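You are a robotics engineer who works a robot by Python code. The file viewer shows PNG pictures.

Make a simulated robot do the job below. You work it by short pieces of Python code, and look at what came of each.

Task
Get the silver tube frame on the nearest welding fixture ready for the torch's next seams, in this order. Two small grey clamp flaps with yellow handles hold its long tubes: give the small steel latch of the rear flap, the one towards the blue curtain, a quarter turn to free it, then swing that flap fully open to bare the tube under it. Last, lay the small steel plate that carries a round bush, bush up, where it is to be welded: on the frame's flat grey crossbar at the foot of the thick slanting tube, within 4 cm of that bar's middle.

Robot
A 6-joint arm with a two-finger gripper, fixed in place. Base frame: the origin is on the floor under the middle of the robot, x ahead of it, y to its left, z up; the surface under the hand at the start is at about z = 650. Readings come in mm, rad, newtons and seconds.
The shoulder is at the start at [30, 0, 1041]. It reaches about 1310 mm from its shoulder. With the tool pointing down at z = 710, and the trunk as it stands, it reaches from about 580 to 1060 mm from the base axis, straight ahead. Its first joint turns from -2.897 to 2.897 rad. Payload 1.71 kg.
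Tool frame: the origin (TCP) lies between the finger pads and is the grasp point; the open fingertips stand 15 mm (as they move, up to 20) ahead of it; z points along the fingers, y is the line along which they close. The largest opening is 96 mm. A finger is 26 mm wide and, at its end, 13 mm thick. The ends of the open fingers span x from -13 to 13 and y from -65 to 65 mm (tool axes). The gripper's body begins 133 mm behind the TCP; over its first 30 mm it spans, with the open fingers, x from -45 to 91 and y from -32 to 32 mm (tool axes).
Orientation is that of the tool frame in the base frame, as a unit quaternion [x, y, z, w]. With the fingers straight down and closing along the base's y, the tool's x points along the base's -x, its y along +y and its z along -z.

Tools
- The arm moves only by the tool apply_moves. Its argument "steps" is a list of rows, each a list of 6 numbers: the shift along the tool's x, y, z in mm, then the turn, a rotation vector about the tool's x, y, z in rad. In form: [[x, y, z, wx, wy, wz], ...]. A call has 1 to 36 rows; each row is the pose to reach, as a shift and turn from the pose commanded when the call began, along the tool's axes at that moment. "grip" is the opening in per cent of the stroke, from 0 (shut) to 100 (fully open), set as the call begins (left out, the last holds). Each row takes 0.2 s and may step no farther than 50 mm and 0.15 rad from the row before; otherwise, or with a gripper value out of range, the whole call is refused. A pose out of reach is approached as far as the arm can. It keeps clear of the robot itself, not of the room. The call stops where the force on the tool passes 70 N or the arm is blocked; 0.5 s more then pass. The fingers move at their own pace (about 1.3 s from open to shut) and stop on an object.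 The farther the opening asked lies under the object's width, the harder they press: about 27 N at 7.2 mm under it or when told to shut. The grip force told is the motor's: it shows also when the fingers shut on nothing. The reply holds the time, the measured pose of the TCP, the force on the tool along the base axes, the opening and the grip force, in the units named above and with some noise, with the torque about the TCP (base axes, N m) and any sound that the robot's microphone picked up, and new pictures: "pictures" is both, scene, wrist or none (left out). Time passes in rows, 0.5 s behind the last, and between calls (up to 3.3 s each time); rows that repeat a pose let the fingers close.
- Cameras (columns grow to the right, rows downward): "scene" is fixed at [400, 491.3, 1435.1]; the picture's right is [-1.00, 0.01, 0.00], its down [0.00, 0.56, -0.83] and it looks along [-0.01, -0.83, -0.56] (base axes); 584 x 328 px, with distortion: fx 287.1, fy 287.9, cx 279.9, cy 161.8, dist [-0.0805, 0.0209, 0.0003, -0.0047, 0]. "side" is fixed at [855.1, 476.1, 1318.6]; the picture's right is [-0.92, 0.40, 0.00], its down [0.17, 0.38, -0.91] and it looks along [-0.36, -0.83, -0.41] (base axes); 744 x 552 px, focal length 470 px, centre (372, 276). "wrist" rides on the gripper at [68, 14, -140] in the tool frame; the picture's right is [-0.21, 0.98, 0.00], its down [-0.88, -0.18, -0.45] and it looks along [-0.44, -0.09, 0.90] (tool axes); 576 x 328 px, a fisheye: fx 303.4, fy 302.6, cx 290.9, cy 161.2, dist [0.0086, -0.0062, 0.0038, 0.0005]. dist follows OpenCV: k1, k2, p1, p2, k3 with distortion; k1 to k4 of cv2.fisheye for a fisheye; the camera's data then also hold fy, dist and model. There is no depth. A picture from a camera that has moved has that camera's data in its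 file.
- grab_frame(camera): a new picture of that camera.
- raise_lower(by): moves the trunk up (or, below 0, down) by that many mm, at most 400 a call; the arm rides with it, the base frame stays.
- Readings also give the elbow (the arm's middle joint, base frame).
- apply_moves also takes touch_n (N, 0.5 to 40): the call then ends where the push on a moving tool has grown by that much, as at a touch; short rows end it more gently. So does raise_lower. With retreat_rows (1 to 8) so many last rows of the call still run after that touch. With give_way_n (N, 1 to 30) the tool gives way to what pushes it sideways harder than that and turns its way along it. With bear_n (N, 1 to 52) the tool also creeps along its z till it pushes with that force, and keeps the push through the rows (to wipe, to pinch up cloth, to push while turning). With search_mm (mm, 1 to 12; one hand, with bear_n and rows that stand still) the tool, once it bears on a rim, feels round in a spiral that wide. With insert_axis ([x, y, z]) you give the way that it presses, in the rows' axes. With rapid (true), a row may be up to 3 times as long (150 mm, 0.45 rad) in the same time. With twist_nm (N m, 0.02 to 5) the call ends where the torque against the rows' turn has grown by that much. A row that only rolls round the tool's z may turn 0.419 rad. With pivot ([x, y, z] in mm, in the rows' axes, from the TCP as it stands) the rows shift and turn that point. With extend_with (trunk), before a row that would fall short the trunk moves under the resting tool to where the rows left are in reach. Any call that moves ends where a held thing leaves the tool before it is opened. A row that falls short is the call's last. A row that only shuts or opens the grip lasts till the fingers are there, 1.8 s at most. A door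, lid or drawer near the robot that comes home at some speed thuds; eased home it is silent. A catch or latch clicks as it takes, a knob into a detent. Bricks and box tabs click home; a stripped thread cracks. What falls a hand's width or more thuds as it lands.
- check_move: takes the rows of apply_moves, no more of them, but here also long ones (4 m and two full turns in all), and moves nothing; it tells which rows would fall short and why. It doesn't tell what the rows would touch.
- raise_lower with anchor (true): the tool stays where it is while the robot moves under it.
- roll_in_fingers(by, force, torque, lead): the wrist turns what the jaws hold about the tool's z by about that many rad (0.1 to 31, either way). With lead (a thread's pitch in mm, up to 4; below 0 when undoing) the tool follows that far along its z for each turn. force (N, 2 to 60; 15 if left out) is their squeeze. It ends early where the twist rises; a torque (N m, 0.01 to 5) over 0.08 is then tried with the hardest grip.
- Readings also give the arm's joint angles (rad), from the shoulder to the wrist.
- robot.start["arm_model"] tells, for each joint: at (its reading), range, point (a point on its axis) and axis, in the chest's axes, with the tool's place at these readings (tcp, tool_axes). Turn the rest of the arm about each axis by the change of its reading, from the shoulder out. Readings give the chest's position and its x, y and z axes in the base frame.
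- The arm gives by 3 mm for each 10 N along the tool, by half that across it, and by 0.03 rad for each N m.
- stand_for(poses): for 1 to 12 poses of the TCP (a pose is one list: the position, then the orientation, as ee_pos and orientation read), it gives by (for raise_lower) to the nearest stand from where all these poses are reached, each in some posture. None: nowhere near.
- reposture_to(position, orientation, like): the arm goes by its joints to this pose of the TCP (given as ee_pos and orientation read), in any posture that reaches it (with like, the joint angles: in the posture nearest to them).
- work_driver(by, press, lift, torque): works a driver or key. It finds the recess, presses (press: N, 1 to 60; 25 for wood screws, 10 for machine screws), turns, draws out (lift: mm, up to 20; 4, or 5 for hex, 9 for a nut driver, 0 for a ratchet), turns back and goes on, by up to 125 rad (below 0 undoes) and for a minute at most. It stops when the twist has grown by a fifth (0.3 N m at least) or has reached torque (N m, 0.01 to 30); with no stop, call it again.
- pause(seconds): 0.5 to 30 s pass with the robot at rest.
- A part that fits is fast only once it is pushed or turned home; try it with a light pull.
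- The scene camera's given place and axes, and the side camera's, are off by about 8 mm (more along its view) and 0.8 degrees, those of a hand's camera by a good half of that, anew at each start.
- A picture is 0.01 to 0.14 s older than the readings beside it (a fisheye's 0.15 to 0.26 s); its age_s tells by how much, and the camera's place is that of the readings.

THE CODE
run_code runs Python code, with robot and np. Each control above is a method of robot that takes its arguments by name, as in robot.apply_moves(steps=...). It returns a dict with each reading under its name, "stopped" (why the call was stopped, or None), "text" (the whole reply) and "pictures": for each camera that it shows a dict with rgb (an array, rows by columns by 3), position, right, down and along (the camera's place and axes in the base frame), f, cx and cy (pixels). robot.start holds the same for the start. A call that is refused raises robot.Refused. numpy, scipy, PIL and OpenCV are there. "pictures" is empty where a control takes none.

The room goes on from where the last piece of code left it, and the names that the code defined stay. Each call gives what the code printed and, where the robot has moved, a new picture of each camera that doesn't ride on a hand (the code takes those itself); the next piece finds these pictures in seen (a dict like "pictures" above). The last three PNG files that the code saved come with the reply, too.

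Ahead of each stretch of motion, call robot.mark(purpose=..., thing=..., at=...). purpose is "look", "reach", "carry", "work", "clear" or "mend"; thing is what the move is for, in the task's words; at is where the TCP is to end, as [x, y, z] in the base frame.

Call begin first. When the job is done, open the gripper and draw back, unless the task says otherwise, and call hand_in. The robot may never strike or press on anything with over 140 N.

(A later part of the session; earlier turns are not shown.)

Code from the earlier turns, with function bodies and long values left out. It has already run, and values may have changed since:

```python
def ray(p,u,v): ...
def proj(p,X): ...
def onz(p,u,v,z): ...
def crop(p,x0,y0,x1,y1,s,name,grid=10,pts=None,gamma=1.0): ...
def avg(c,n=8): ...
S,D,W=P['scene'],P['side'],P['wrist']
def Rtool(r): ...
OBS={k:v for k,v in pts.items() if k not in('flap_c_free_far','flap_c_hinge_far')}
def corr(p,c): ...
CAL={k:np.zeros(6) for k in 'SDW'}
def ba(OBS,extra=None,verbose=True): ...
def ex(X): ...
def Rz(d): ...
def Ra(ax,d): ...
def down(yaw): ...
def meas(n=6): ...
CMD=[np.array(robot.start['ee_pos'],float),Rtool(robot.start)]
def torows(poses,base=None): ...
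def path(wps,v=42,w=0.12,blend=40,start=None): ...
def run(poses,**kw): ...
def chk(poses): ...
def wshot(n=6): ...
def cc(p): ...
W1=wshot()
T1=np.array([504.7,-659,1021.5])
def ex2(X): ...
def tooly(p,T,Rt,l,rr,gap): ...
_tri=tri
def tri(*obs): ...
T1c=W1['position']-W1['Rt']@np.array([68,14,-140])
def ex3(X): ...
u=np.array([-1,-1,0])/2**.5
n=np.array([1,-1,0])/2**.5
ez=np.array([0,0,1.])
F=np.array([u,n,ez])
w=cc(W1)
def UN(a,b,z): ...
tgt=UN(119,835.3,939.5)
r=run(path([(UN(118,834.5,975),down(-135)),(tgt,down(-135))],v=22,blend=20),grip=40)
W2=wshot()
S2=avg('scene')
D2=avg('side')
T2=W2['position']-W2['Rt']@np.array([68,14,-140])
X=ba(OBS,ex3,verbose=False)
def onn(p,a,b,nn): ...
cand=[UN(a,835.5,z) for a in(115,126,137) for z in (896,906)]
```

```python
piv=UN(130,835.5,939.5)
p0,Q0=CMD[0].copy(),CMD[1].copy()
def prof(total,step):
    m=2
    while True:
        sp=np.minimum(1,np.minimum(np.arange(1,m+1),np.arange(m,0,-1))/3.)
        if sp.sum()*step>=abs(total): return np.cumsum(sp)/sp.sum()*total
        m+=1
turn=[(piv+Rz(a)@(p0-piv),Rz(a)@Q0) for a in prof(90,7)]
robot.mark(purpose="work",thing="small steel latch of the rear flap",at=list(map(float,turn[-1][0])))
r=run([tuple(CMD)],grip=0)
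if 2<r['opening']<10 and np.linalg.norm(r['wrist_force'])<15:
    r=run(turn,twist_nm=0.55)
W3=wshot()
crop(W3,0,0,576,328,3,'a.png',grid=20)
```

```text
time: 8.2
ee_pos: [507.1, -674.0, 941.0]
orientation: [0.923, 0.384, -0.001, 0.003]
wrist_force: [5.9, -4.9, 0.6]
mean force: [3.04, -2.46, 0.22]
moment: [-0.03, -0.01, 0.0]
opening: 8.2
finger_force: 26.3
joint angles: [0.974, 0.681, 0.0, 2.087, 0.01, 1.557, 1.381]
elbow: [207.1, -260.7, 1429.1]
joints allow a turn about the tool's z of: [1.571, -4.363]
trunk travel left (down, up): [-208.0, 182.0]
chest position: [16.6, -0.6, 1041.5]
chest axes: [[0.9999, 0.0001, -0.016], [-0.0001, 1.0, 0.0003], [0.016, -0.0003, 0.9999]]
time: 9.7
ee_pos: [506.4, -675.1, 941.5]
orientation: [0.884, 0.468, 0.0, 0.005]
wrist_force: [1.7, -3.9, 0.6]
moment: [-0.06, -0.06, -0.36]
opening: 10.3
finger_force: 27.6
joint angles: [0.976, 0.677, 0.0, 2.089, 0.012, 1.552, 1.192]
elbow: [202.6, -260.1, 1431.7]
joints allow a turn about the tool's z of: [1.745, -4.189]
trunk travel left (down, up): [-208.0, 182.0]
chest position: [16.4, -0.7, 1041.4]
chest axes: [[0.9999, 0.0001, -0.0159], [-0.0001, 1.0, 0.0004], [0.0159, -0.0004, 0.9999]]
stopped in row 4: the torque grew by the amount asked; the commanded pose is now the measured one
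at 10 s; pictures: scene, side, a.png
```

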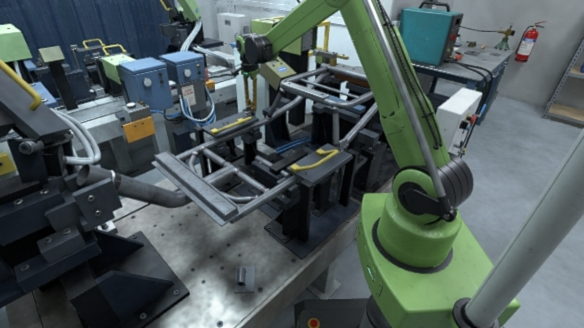

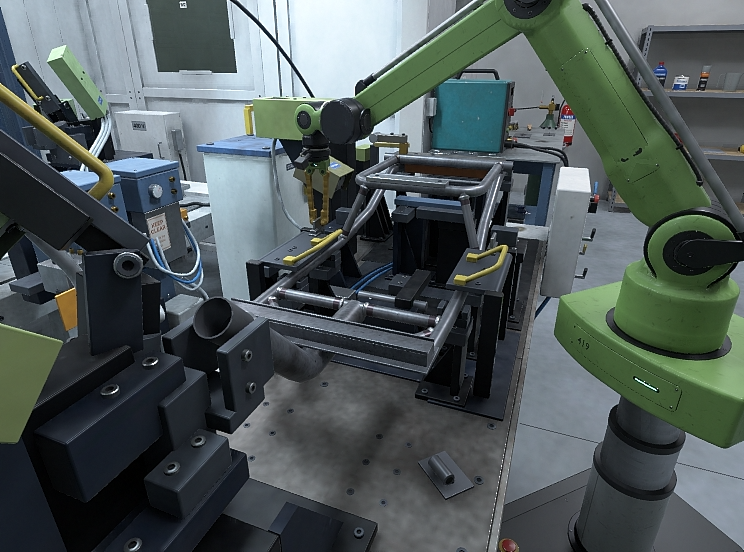

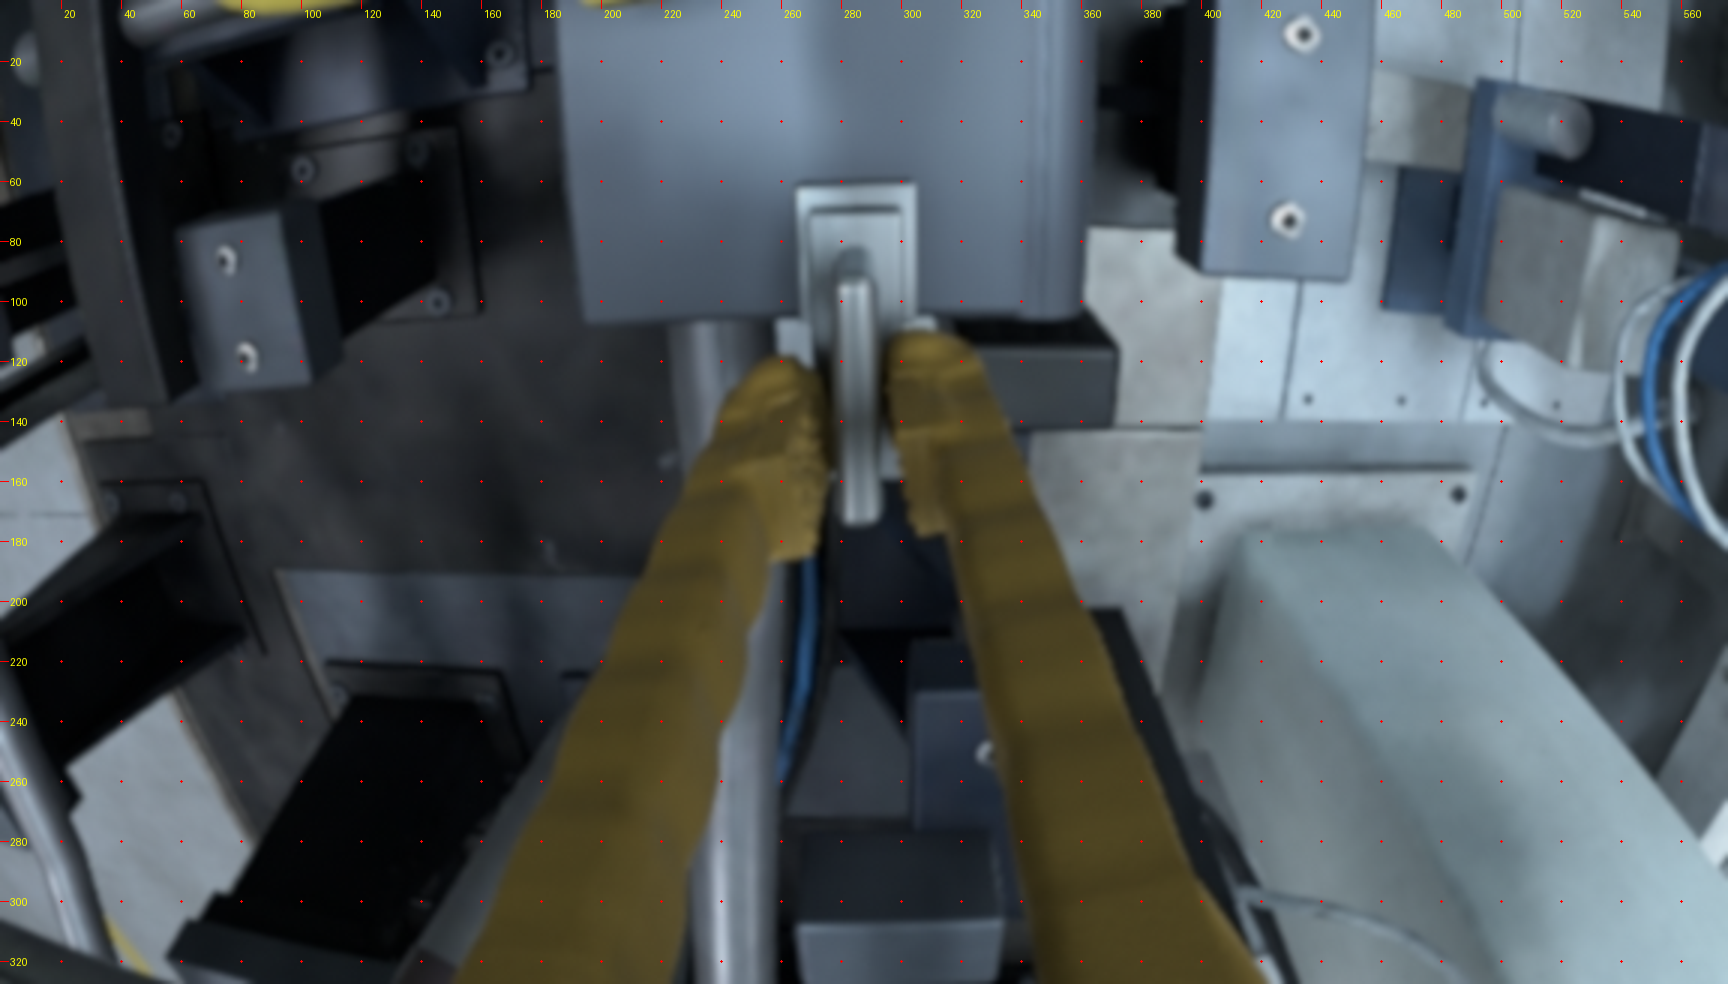

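```python
piv=UN(130,836.2,940.5)
def yaw_of(Q): return np.degrees(np.arctan2(-Q[0,1],Q[1,1]))
y0=yaw_of(CMD[1]);print(y0)
turn=[(piv+Rz(y0+a+135)@(-11*u),down(y0+a)) for a in prof(-225.5-y0,7)]
chk(turn)
robot.mark(purpose="work",thing="small steel latch of the rear flap",at=list(map(float,turn[-1][0])))
r=run(turn,twist_nm=0.9)
W3=wshot()
crop(W3,0,0,576,328,3,'a.png',grid=20)
```

```text
-124.20427386086611
every row is in reach
time: 13.4
ee_pos: [507.4, -689.7, 941.0]
orientation: [0.925, -0.379, -0.001, -0.004]
wrist_force: [2.5, 2.4, 0.1]
moment: [0.05, 0.09, 0.19]
opening: 8.2
finger_force: 27.1
joint angles: [0.986, 0.709, 0.0, 2.066, 0.017, 1.569, 2.934]
elbow: [207.2, -270.6, 1420.3]
joints allow a turn about the tool's z of: [0.0, -5.934]
trunk travel left (down, up): [-208.0, 182.0]
chest position: [16.3, -0.3, 1041.5]
chest axes: [[0.9999, 0.0001, -0.0158], [-0.0001, 1.0, 0.0], [0.0158, 0.0, 0.9999]]
at 13 s; pictures: scene, side, a.png
```

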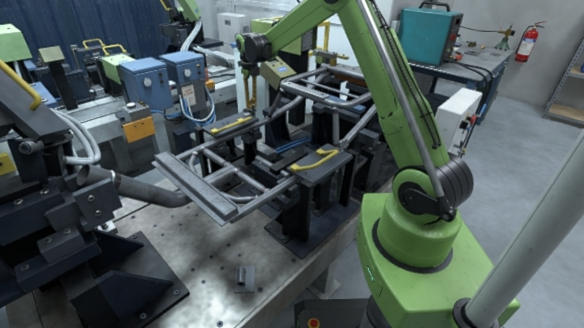

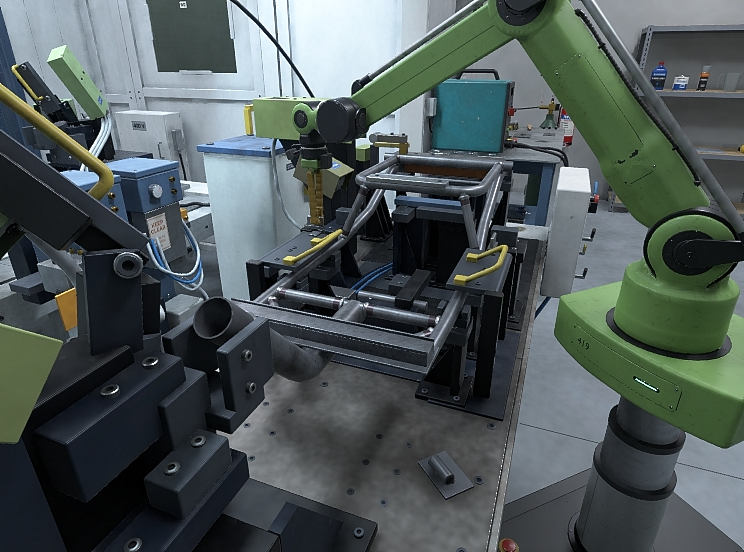

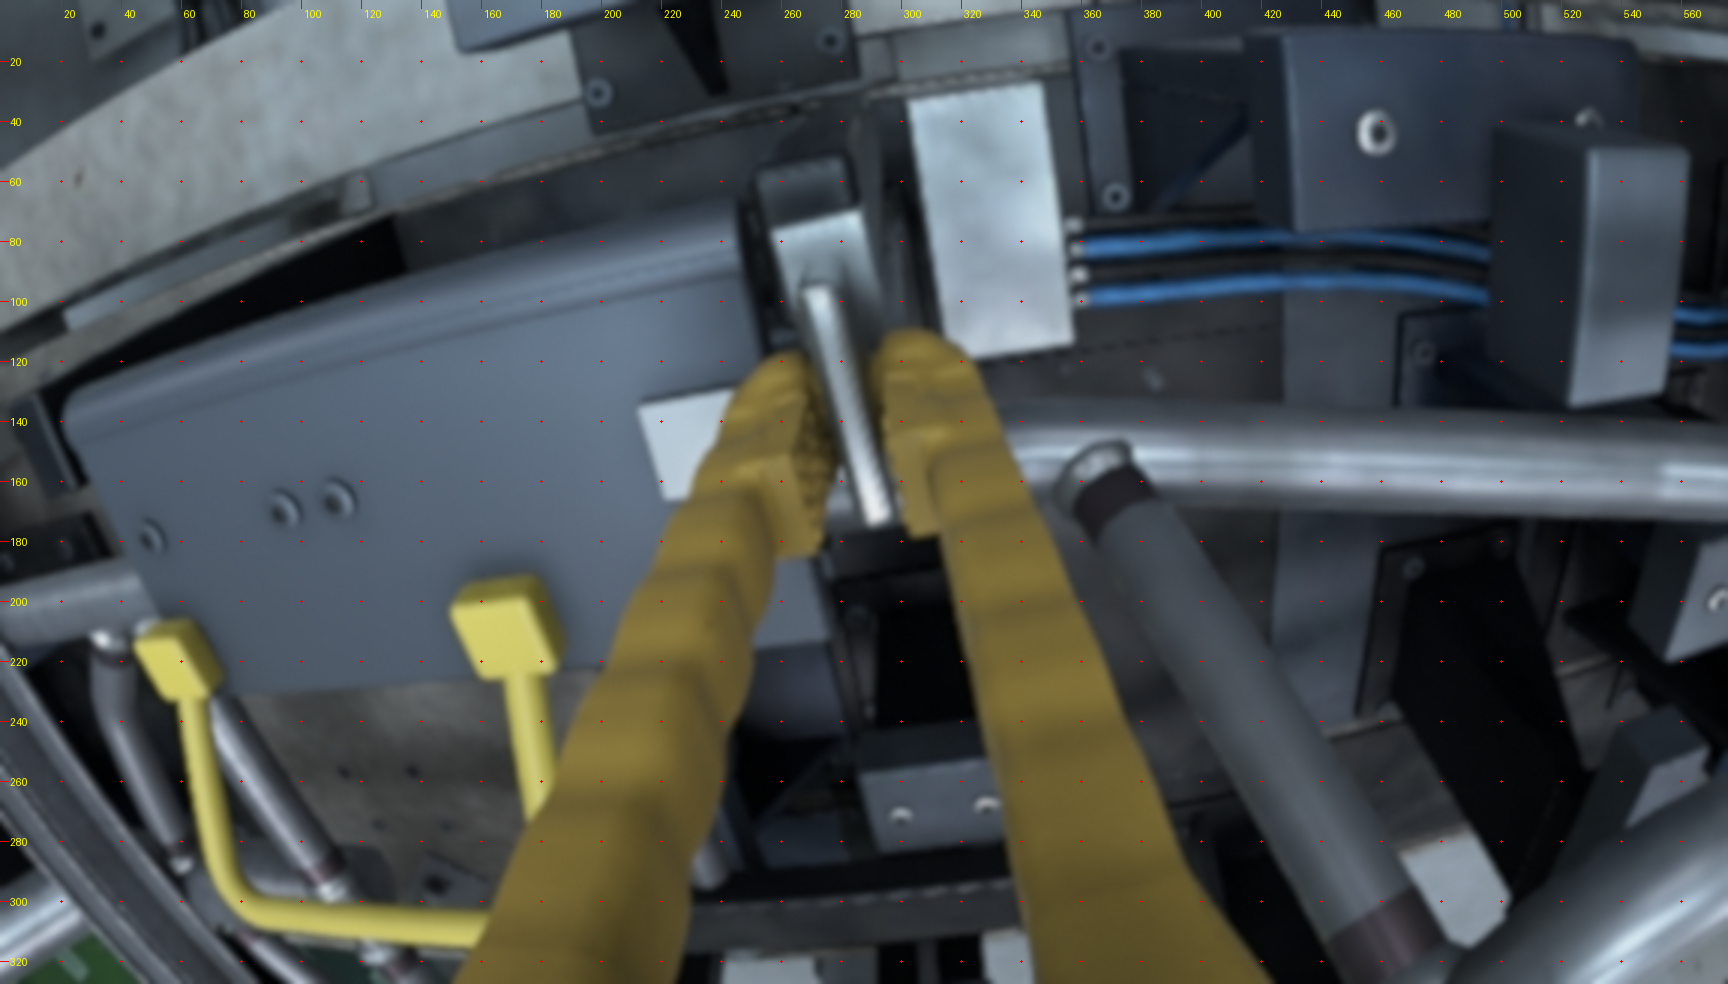

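```python
crop(W3,200,40,340,190,8,'a.png',gamma=0.8)
crop(W3,0,110,200,328,6,'b.png',gamma=0.8)
w=cc(W3)
a=F@onz(w,271.7,95.5,941);b=F@onz(w,292.5,174,941);print(a,b,np.degrees(np.arctan2(*(a-b)[:2])))
```

```text
[128.97627689 875.53961647 941.        ] [129.96622638 831.55757468 941.        ] -1.2893979040602217
at 13 s; pictures: a.png, b.png
```

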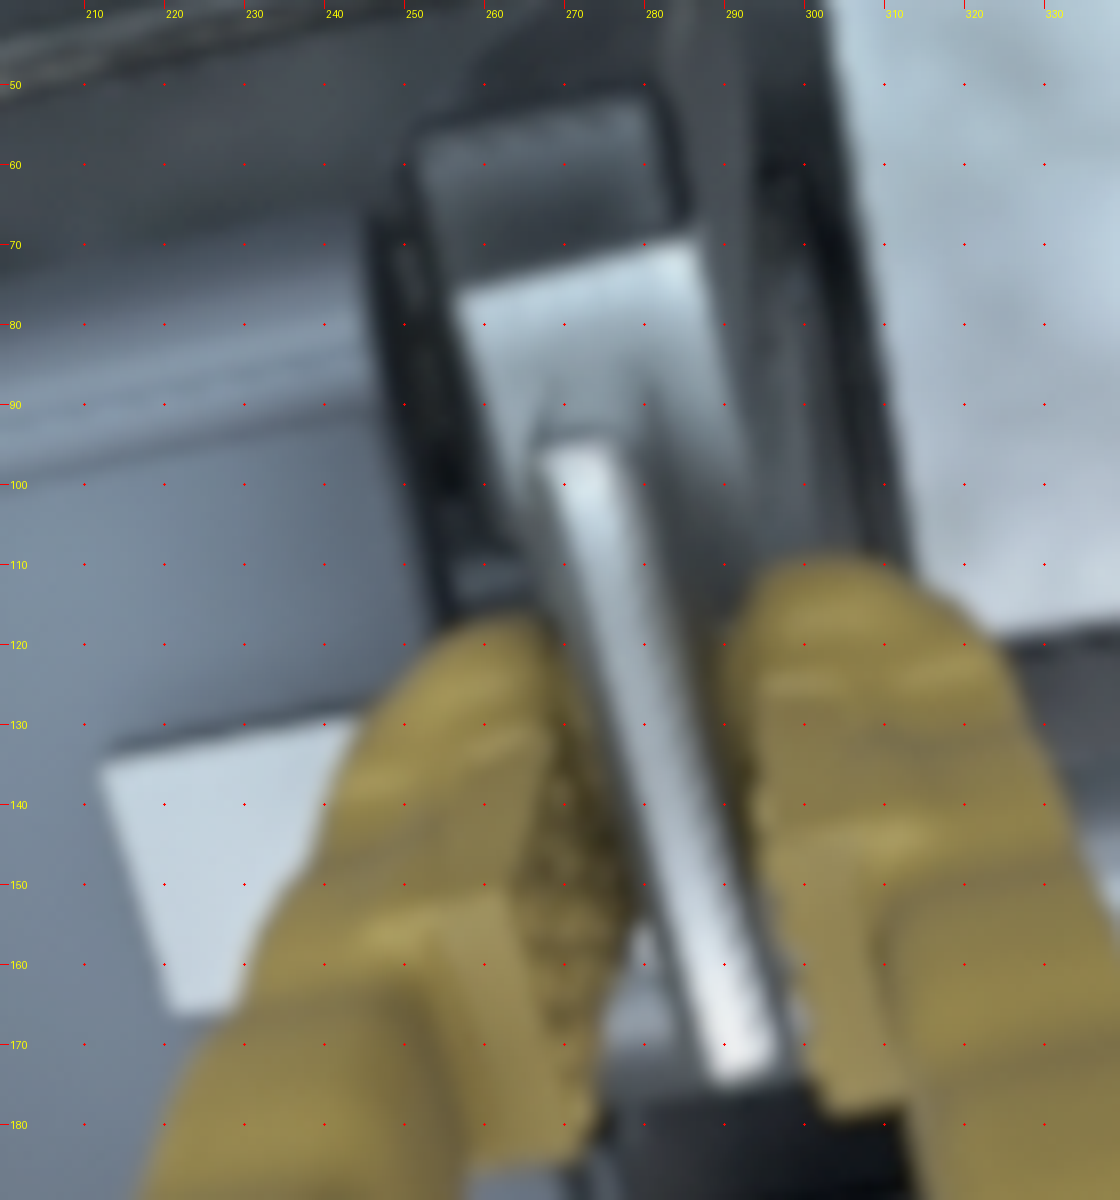

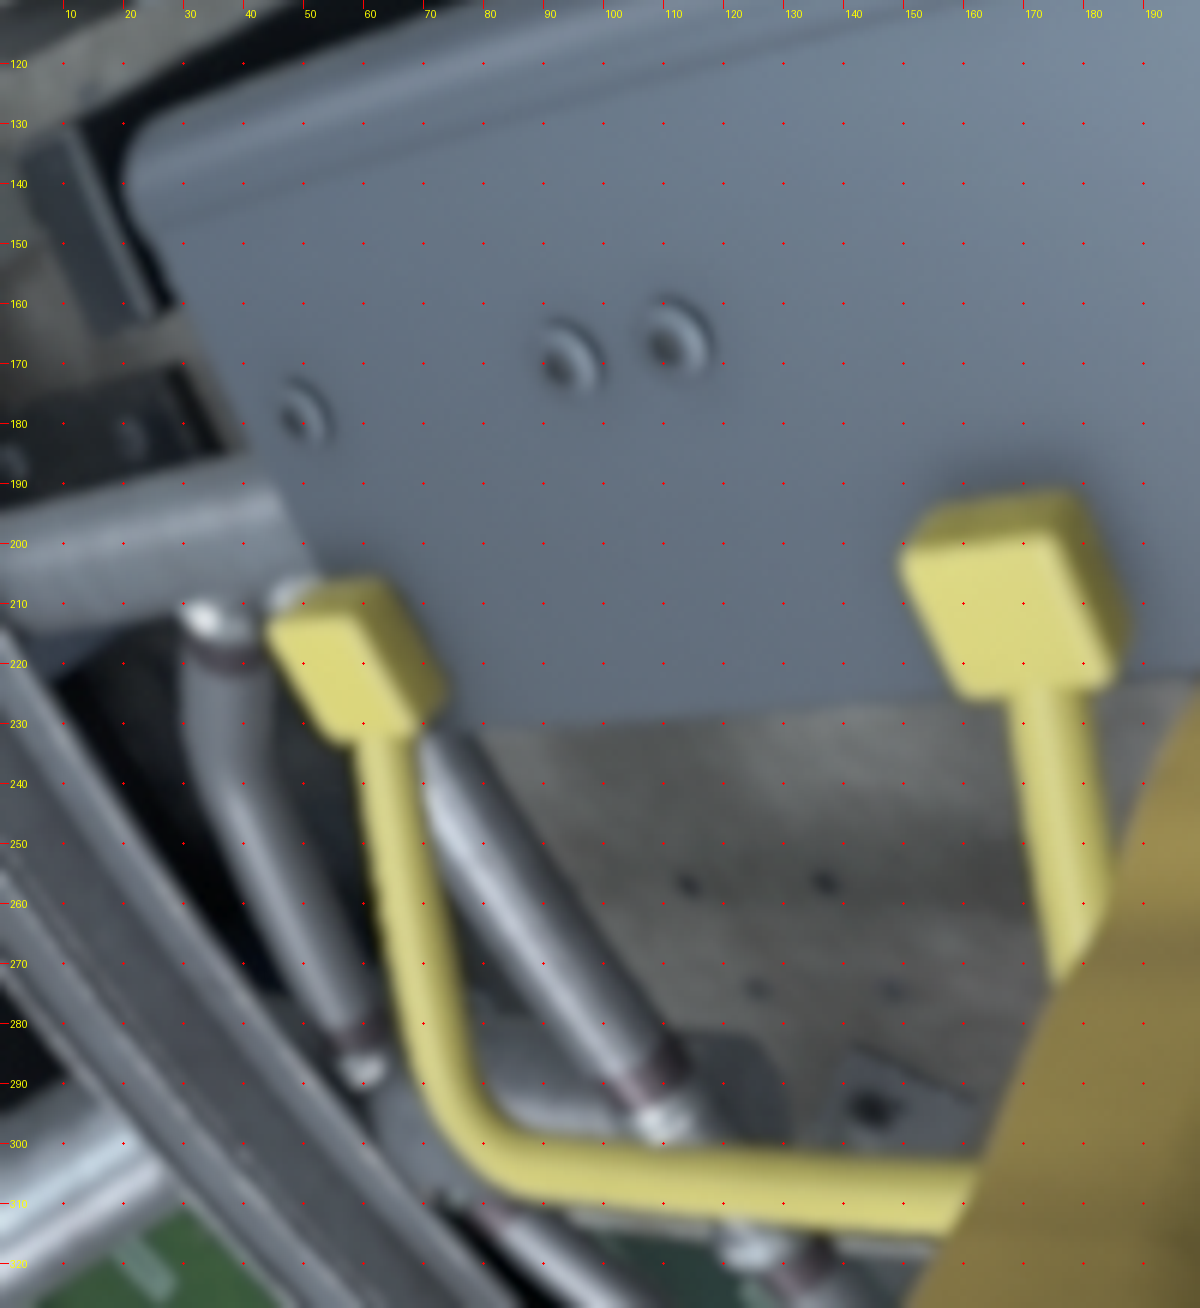

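```python
OBS['screw1']=OBS['screw1'][:3]+[(W3,93,170)];OBS['screw2']=OBS['screw2'][:3]+[(W3,111,166.7)];OBS['screw3']=OBS['screw3'][:2]+[(W3,49,179)]
OBS['foot_far']=OBS['foot_far'][:4]+[(W3,167,212)];OBS['foot_near']=OBS['foot_near'][:3]+[(W3,56.5,222.3)]
OBS['pad_in']=OBS['pad_in'][:3]+[(W3,221,166.3)];OBS['pad_out']=OBS['pad_out'][:3]+[(W3,211.7,135)]
OBS['post1']=OBS['post1'][:2]+[(W3,251,55.5)]
X=ba(OBS,ex3,verbose=False);print(CAL)
for k in ['screw1','screw2','screw3','foot_far','foot_near','pad_in','pad_out','post1','hcorner_far','flap_c_free_far','hole1','pl1','pl2','pl3','pl4']: print(k,X[k].round(1),(F@X[k]).round(1))
def line_u(obs):
    A=[];b=[]
    for p,x,y in obs:
        o,d=ray(cc(p),x,y);o=(F@o)[1:];d=(F@d)[1:];m=np.array([-d[1],d[0]])/np.linalg.norm(d);A.append(m);b.append(m@o)
    s=np.linalg.lstsq(np.array(A),np.array(b),rcond=None)[0];return s,(np.array(A)@s-b).round(1)
print('bar',line_u([(W3,110,306),(W3,150,309),(W2,41,2),(W1,127.5,2),(W,40,94.5),(W,55,104.5),(D,325,241)]))
for p,x,y in [(W3,244,66),(W3,247,90),(W3,30,127.5),(W3,30,145.5),(W2,354,50),(W2,340,70),(W2,334,70)]:
    print([(F@onz(cc(p),x,y,z)).round(1) for z in (897,903)])
crop(D,236,250,306,290,20,'a.png',grid=5,gamma=0.6)
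crop(D,90,130,330,370,5,'b.png',grid=20,gamma=0.7)
crop(S,90,30,250,180,8,'c.png',grid=10,gamma=0.7)
```

```text
{'S': array([-9.74497351, -3.24133758, -4.95550452,  0.00277068,  0.00360853, -0.0013749 ]), 'D': array([ 0.78550686,  6.50403868, -3.06271239, -0.001039  , -0.0047687 , -0.00049631]), 'W': array([-6.22207213,  5.35590037,  0.84361311,  0.01521521, -0.01119479,  0.00191836])}
screw1 [ 614.8 -574.5  902.3] [-28.5 841.  902.3]
screw2 [ 600.2 -588.3  902.4] [ -8.4 840.4 902.4]
screw3 [ 658.4 -533.   902.4] [-88.7 842.4 902.4]
foot_far [ 543.4 -588.   914. ] [ 31.5 800.  914. ]
foot_near [ 637.4 -497.7  913.5] [-98.7 802.6 913.5]
pad_in [ 525.4 -642.2  907. ] [ 82.6 825.6 907. ]
pad_out [ 541.5 -658.7  906.1] [ 82.8 848.6 906.1]
post1 [ 546.8 -714.6  900.6] [118.7 892.  900.6]
hcorner_far [ 498.5 -534.3  949. ] [ 25.3 730.3 949. ]
flap_c_free_far [ 472.7 -628.3  903. ] [110.  778.5 903. ]
hole1 [ 560.5 -168.   644.7] [-277.5  515.1  644.7]
pl1 [464.3 -79.8 648. ] [-271.9  384.8  648. ]
pl2 [460.2   8.9 648.1] [-331.7  319.1  648.1]
pl3 [518.3  10.4 646.5] [-373.8  359.1  646.5]
pl4 [524.4 -76.1 649.3] [-317.   424.6  649.3]
bar (array([728.52163484, 949.6278273 ]), array([-0.3,  0.3, -0.5,  0.7, -0.6, -0.1,  0.5]))
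[array([112.9, 885.5, 897. ]), array([114.1, 886.3, 903. ])]
[array([111. , 870.2, 897. ]), array([112.3, 871.4, 903. ])]
[array([-88.7, 892.2, 897. ]), array([-80.9, 892.8, 903. ])]
[array([-100.3,  877. ,  897. ]), array([-92.1, 878. , 903. ])]
[array([ 84.3, 884.6, 897. ]), array([ 83.4, 883.5, 903. ])]
[array([ 95.2, 874. , 897. ]), array([ 94. , 873.3, 903. ])]
[array([ 94.5, 870.4, 897. ]), array([ 93.3, 869.9, 903. ])]
at 13 s; pictures: a.png, b.png, c.png
```

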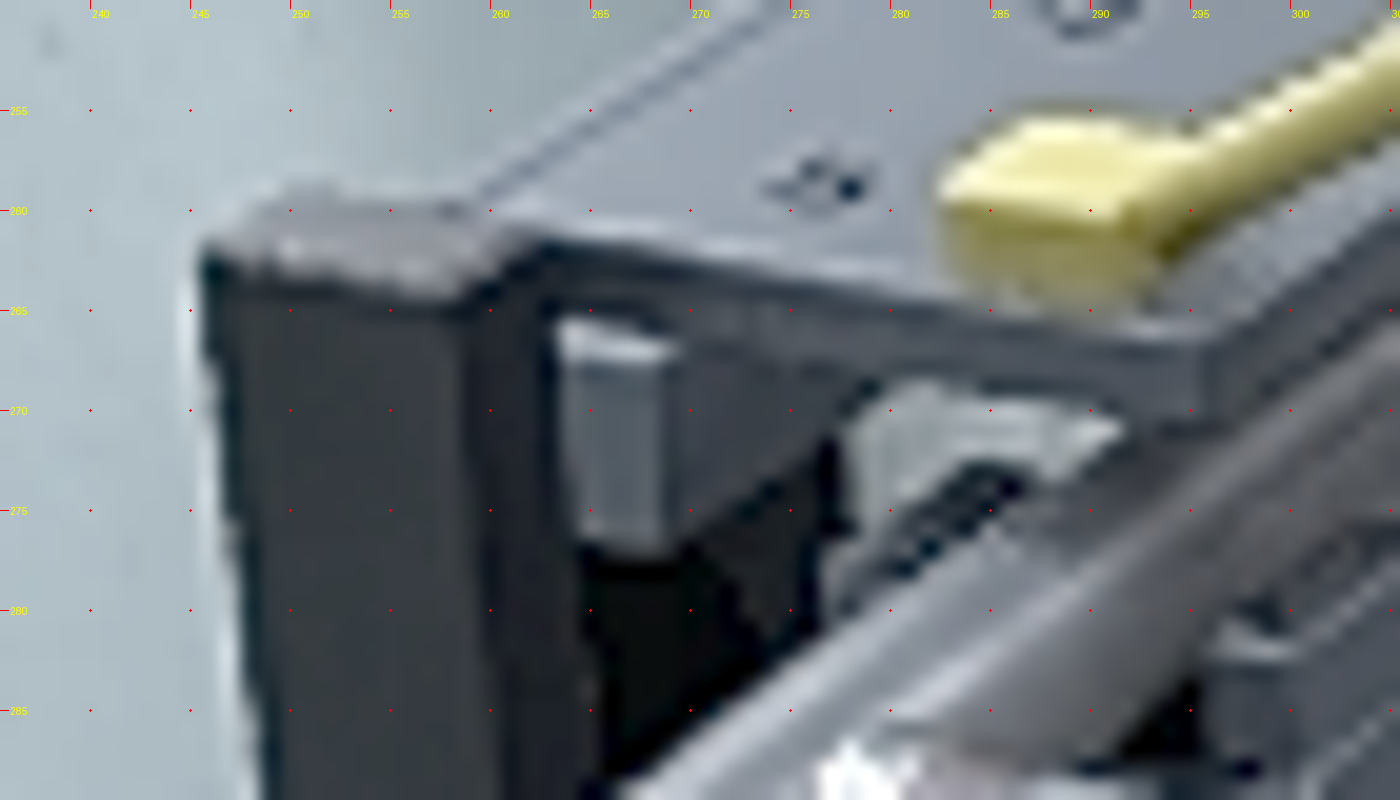

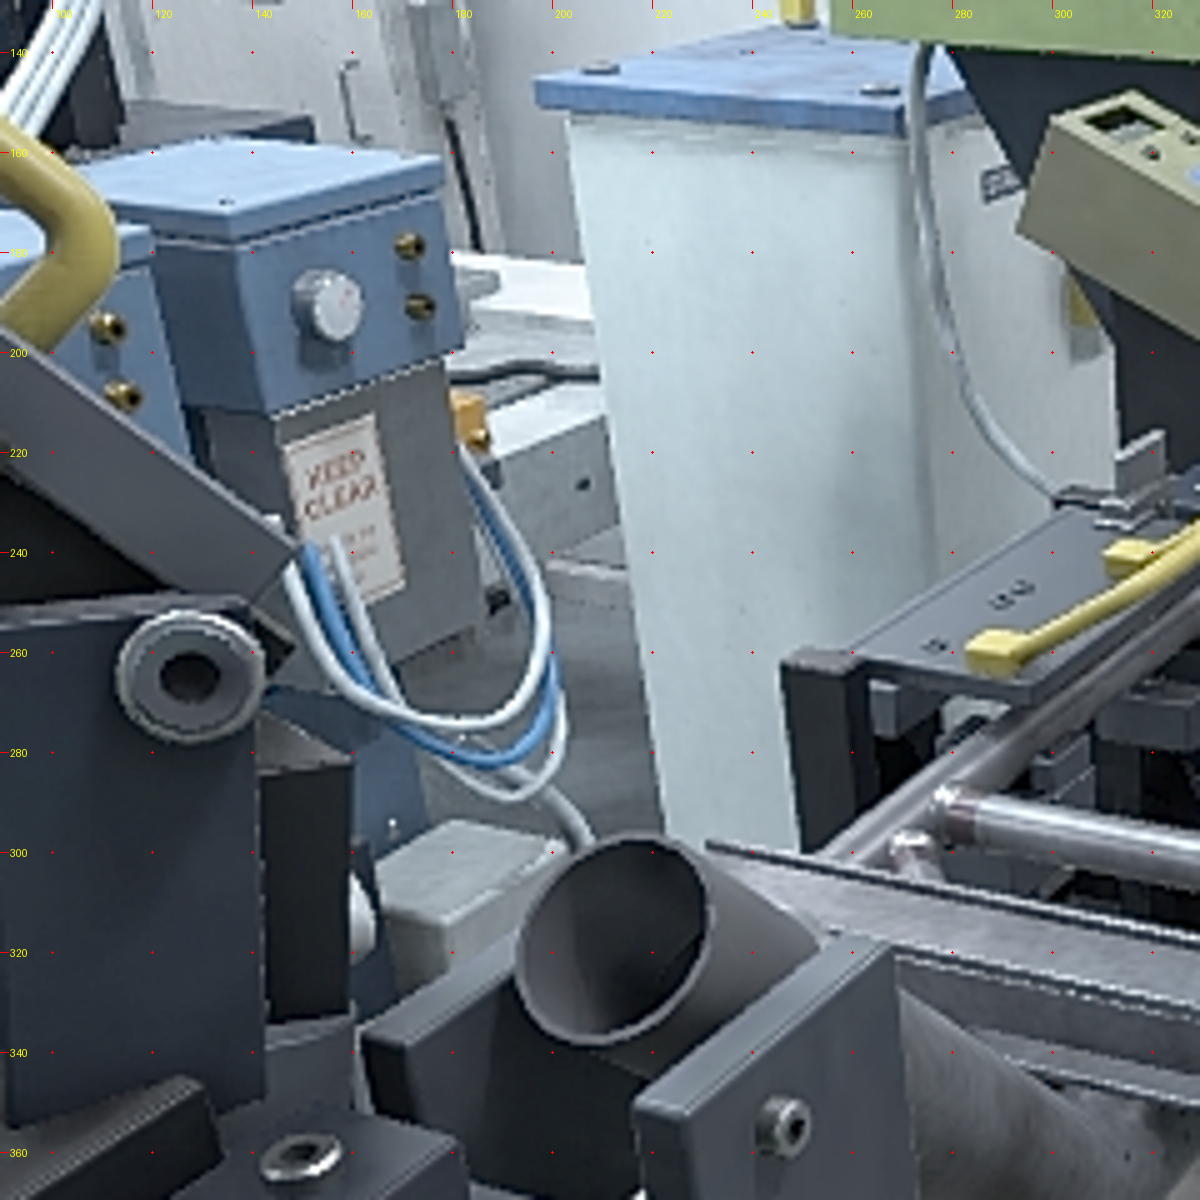

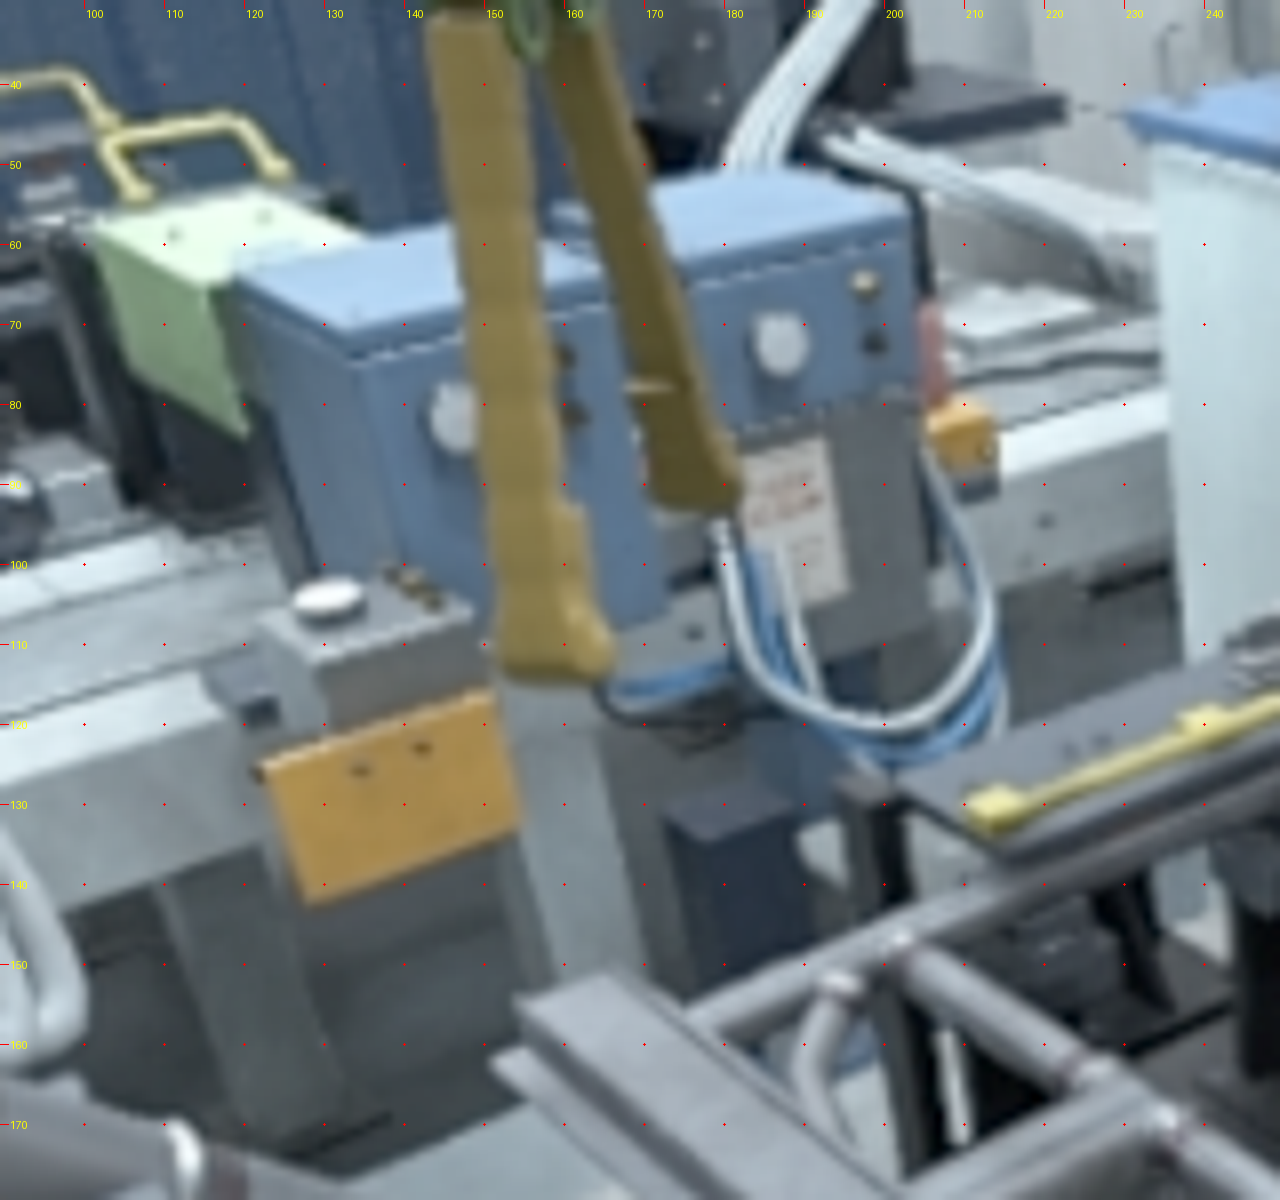

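```python
ax=np.cross(ez,n)   # positive turn takes +z towards +n : the flap's opening
def Qh(t,yaw=-135): return Ra(ax,-t)@down(yaw)
print(Qh(45)[:,2])
bar=UN(-33,727,950);hinge=UN(-33,877,897)
def swing(th): return hinge+Ra(ax,th)@(bar-hinge),Qh(max(45-0.6*th,0))
pre=bar-60*Qh(45)[:,2]
pp=[tuple(CMD)]+path([(CMD[0]+[0,0,55],CMD[1]),(UN(10,715,1035),Qh(32,-155)),(pre,Qh(45))],v=36,w=0.13,blend=35)
print(len(pp));chk(pp)
for p,Q in pp:
    tips=[F@(p+Q@np.array([x,y,19])) for x in(-13,13) for y in(-38,38)]
    print((F@p).round(0),round(min(t[2] for t in tips)),round(yaw_of(Q)))
chk([pp[8],pp[14],pp[-1]]+[swing(t) for t in range(0,181,10)])
```

```text
[ 0.5        -0.5        -0.70710678]
18
every row is in reach
[130. 847. 940.] 922 135
[130. 847. 952.] 933 134
[130. 847. 976.] 957 135
[122. 838. 998.] 978 139
[ 110.  826. 1002.] 980 146
[  99.  813. 1006.] 982 152
[  88.  800. 1010.] 983 158
[  76.  788. 1013.] 985 165
[  65.  775. 1017.] 987 171
[  53.  762. 1021.] 989 177
[  42.  750. 1025.] 991 -177
[  30.  737. 1028.] 993 -170
[  19.  725. 1032.] 996 -163
[   7.  713. 1031.] 993 -157
[  -7.  703. 1019.] 979 -150
[ -20.  694. 1005.] 966 -143
[-29. 688. 997.] 957 -138
[-33. 685. 992.] 952 -135
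every row is in reach
at 13 s; pictures: scene, side
```

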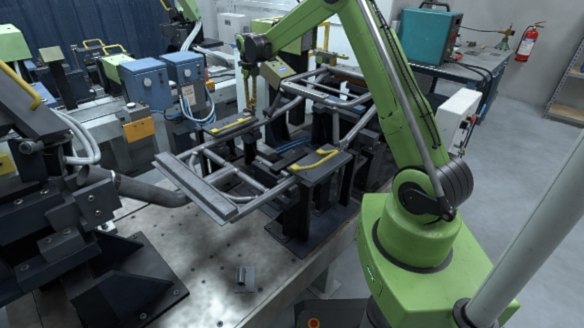

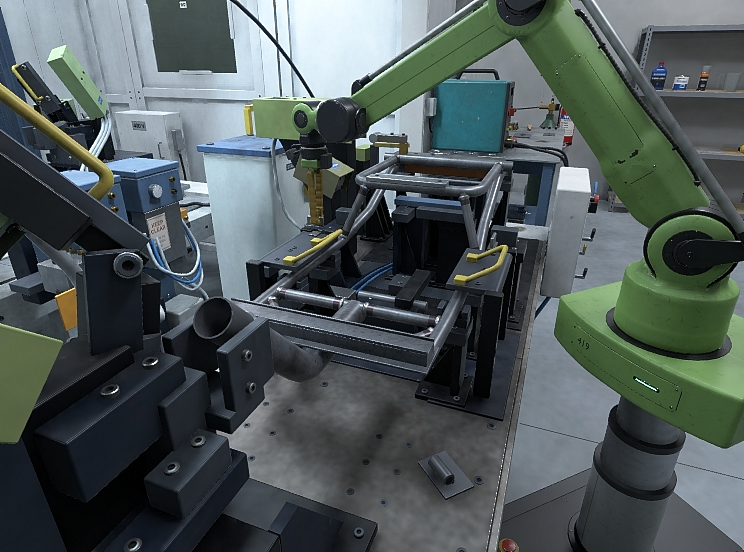

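```python
robot.mark(purpose="clear",thing="small steel latch of the rear flap",at=list(map(float,CMD[0])))
r=run([tuple(CMD)],grip=42)
robot.mark(purpose="reach",thing="yellow handle of the rear flap",at=list(map(float,bar)))
r=run(pp[1:])
W4=wshot();D4=avg('side');D4['key']='D'
crop(cc(W4),0,0,576,328,3,'a.png',grid=20,pts=[UN(a,727,950) for a in(-80,-55,-33,0,20)]+[UN(a,877,897) for a in(-100,0,100)]+[X[k] for k in ['foot_far','foot_near','screw1','screw2','pad_in','flap_c_free_far']])
crop(D4,240,170,420,290,8,'b.png')
```

```text
time: 14.3
ee_pos: [507.5, -689.6, 941.1]
orientation: [0.925, -0.381, -0.002, -0.004]
wrist_force: [-0.8, -1.1, 0.0]
mean force: [0.36, 0.28, 0.09]
moment: [-0.03, 0.02, 0.01]
opening: 39.9
finger_force: 0.0
joint angles: [0.986, 0.709, 0.0, 2.066, 0.016, 1.569, 2.936]
elbow: [207.2, -270.6, 1420.3]
joints allow a turn about the tool's z of: [0.0, -5.934]
trunk travel left (down, up): [-208.0, 182.0]
chest position: [16.2, -0.4, 1041.5]
chest axes: [[0.9999, 0.0, -0.0157], [0.0, 1.0, 0.0001], [0.0157, -0.0001, 0.9999]]
time: 18.2
ee_pos: [506.1, -460.8, 994.8]
orientation: [0.852, 0.36, 0.148, 0.35]
wrist_force: [0.1, 0.0, 0.8]
moment: [-0.01, 0.03, -0.02]
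opening: 39.9
finger_force: 0.0
joint angles: [0.796, 0.157, 0.0, 2.449, 0.035, 0.782, 1.538]
elbow: [84.5, -56.3, 1533.8]
joints allow a turn about the tool's z of: [1.396, -4.538]
trunk travel left (down, up): [-208.0, 182.0]
chest position: [16.1, -0.4, 1041.5]
chest axes: [[0.9999, 0.0, -0.0155], [0.0, 1.0, 0.0001], [0.0155, -0.0001, 0.9999]]
at 18 s; pictures: scene, side, a.png, b.png
```

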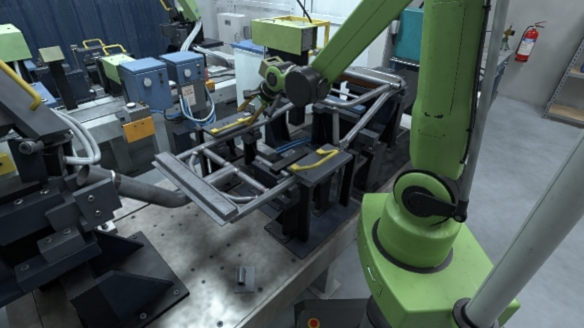

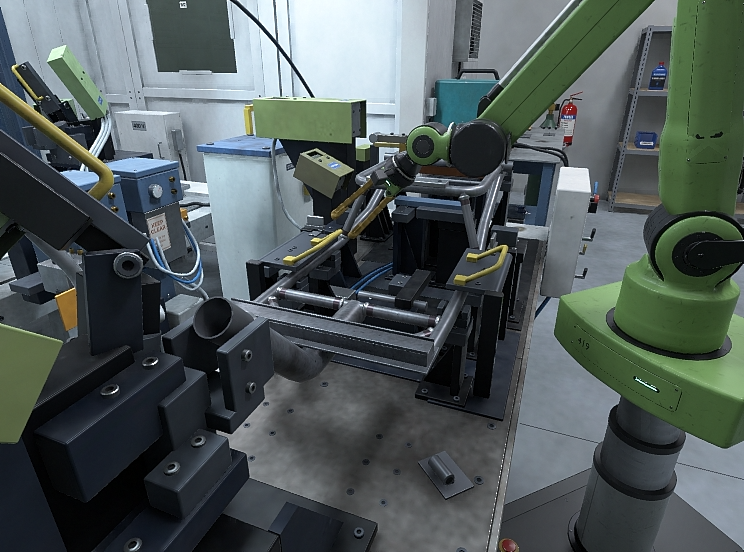

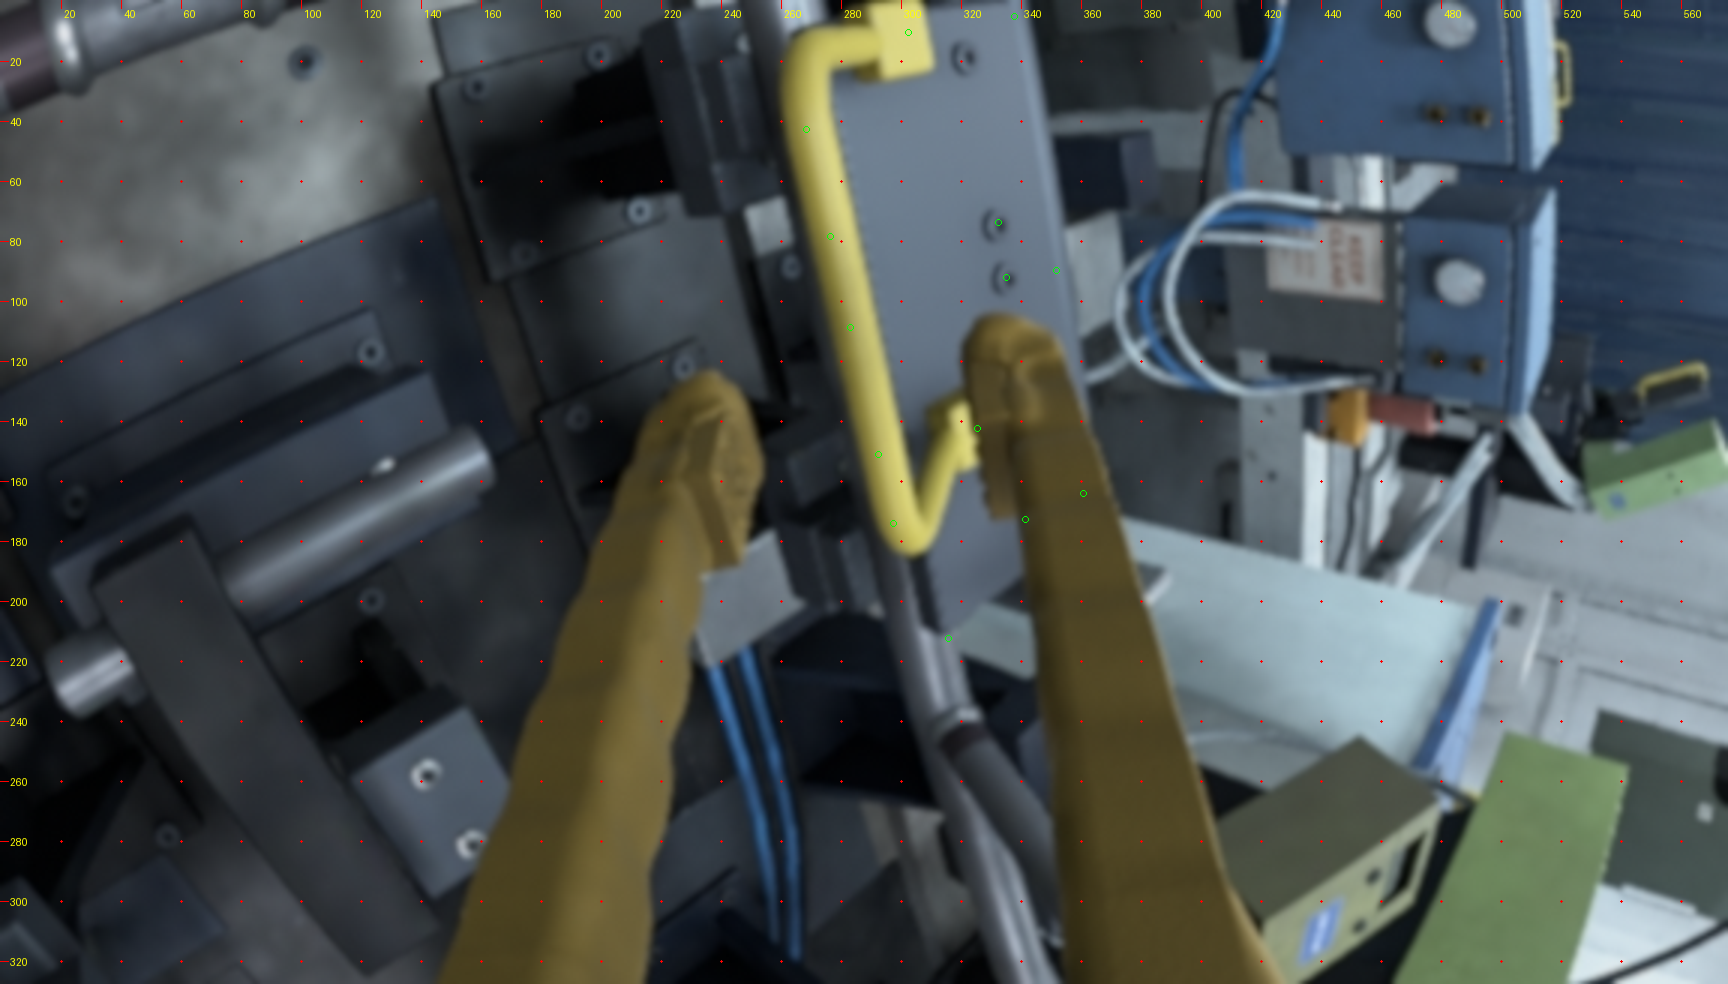

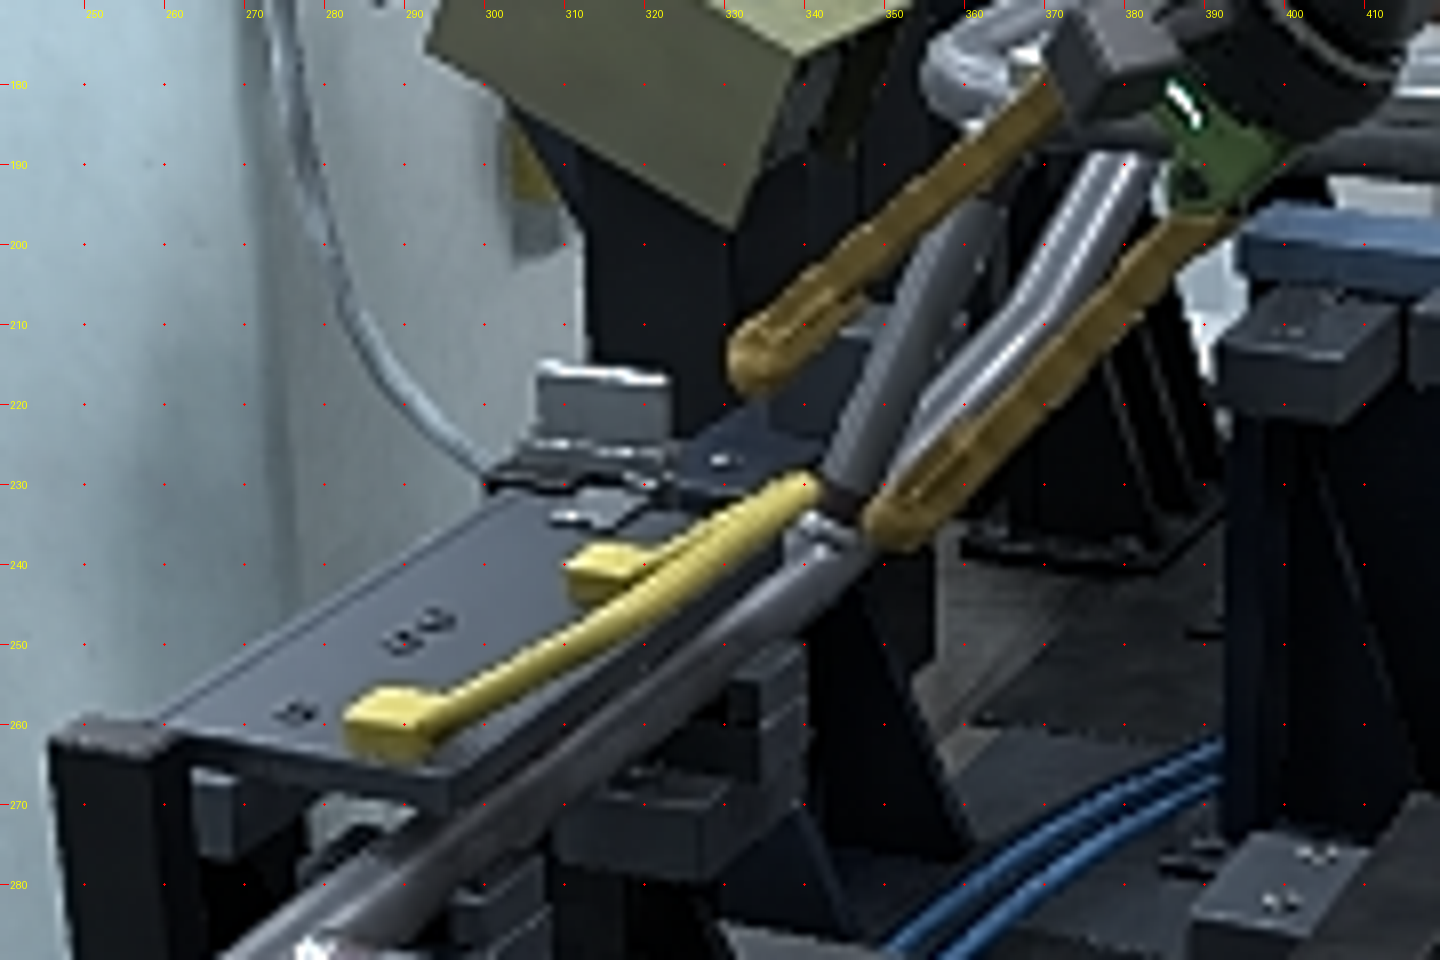

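```python
bar=UN(-33,728,950)
g=bar+3*Qh(45)[:,2]
robot.mark(purpose="reach",thing="yellow handle of the rear flap",at=list(map(float,g)))
r=run(path([(g,Qh(45))],v=22))
r=run([tuple(CMD)],grip=0)
print(F@np.array(r['ee_pos']),F@g,F@np.array(r['wrist_force']))
W5=wshot();D5=avg('side');D5['key']='D'
crop(cc(W5),140,0,440,260,5,'a.png',grid=20,pts=[UN(a,728,950) for a in(-80,-55,-33,0,20)])
crop(D5,280,190,380,280,10,'b.png')
```

```text
time: 19.7
ee_pos: [538.4, -492.6, 951.3]
orientation: [0.853, 0.359, 0.148, 0.349]
wrist_force: [0.3, 0.1, -0.7]
moment: [0.01, 0.02, -0.01]
opening: 39.9
finger_force: 0.1
joint angles: [0.792, 0.319, 0.0, 2.538, 0.033, 0.784, 1.543]
elbow: [141.4, -113.1, 1514.7]
joints allow a turn about the tool's z of: [1.396, -4.538]
trunk travel left (down, up): [-208.0, 182.0]
chest position: [16.1, -0.2, 1041.5]
chest axes: [[0.9999, 0.0, -0.0156], [0.0, 1.0, -0.0001], [0.0156, 0.0001, 0.9999]]
time: 20.9
ee_pos: [538.0, -492.6, 951.2]
orientation: [0.853, 0.358, 0.147, 0.349]
wrist_force: [-1.4, 2.0, 0.3]
mean force: [-1.26, 1.17, -0.41]
moment: [0.0, 0.02, -0.2]
opening: 6.3
finger_force: 26.7
joint angles: [0.792, 0.319, 0.0, 2.538, 0.03, 0.784, 1.546]
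elbow: [141.4, -113.1, 1514.7]
joints allow a turn about the tool's z of: [1.396, -4.538]
trunk travel left (down, up): [-208.0, 182.0]
chest position: [16.1, -0.2, 1041.5]
chest axes: [[0.9999, 0.0, -0.0156], [0.0, 1.0, 0.0], [0.0156, 0.0, 0.9999]]
[-32.10264787 728.74424869 951.2       ] [-33.         730.12132034 947.87867966] [-0.42426407 -2.40416306  0.3       ]
at 21 s; pictures: scene, side, a.png, b.png
```

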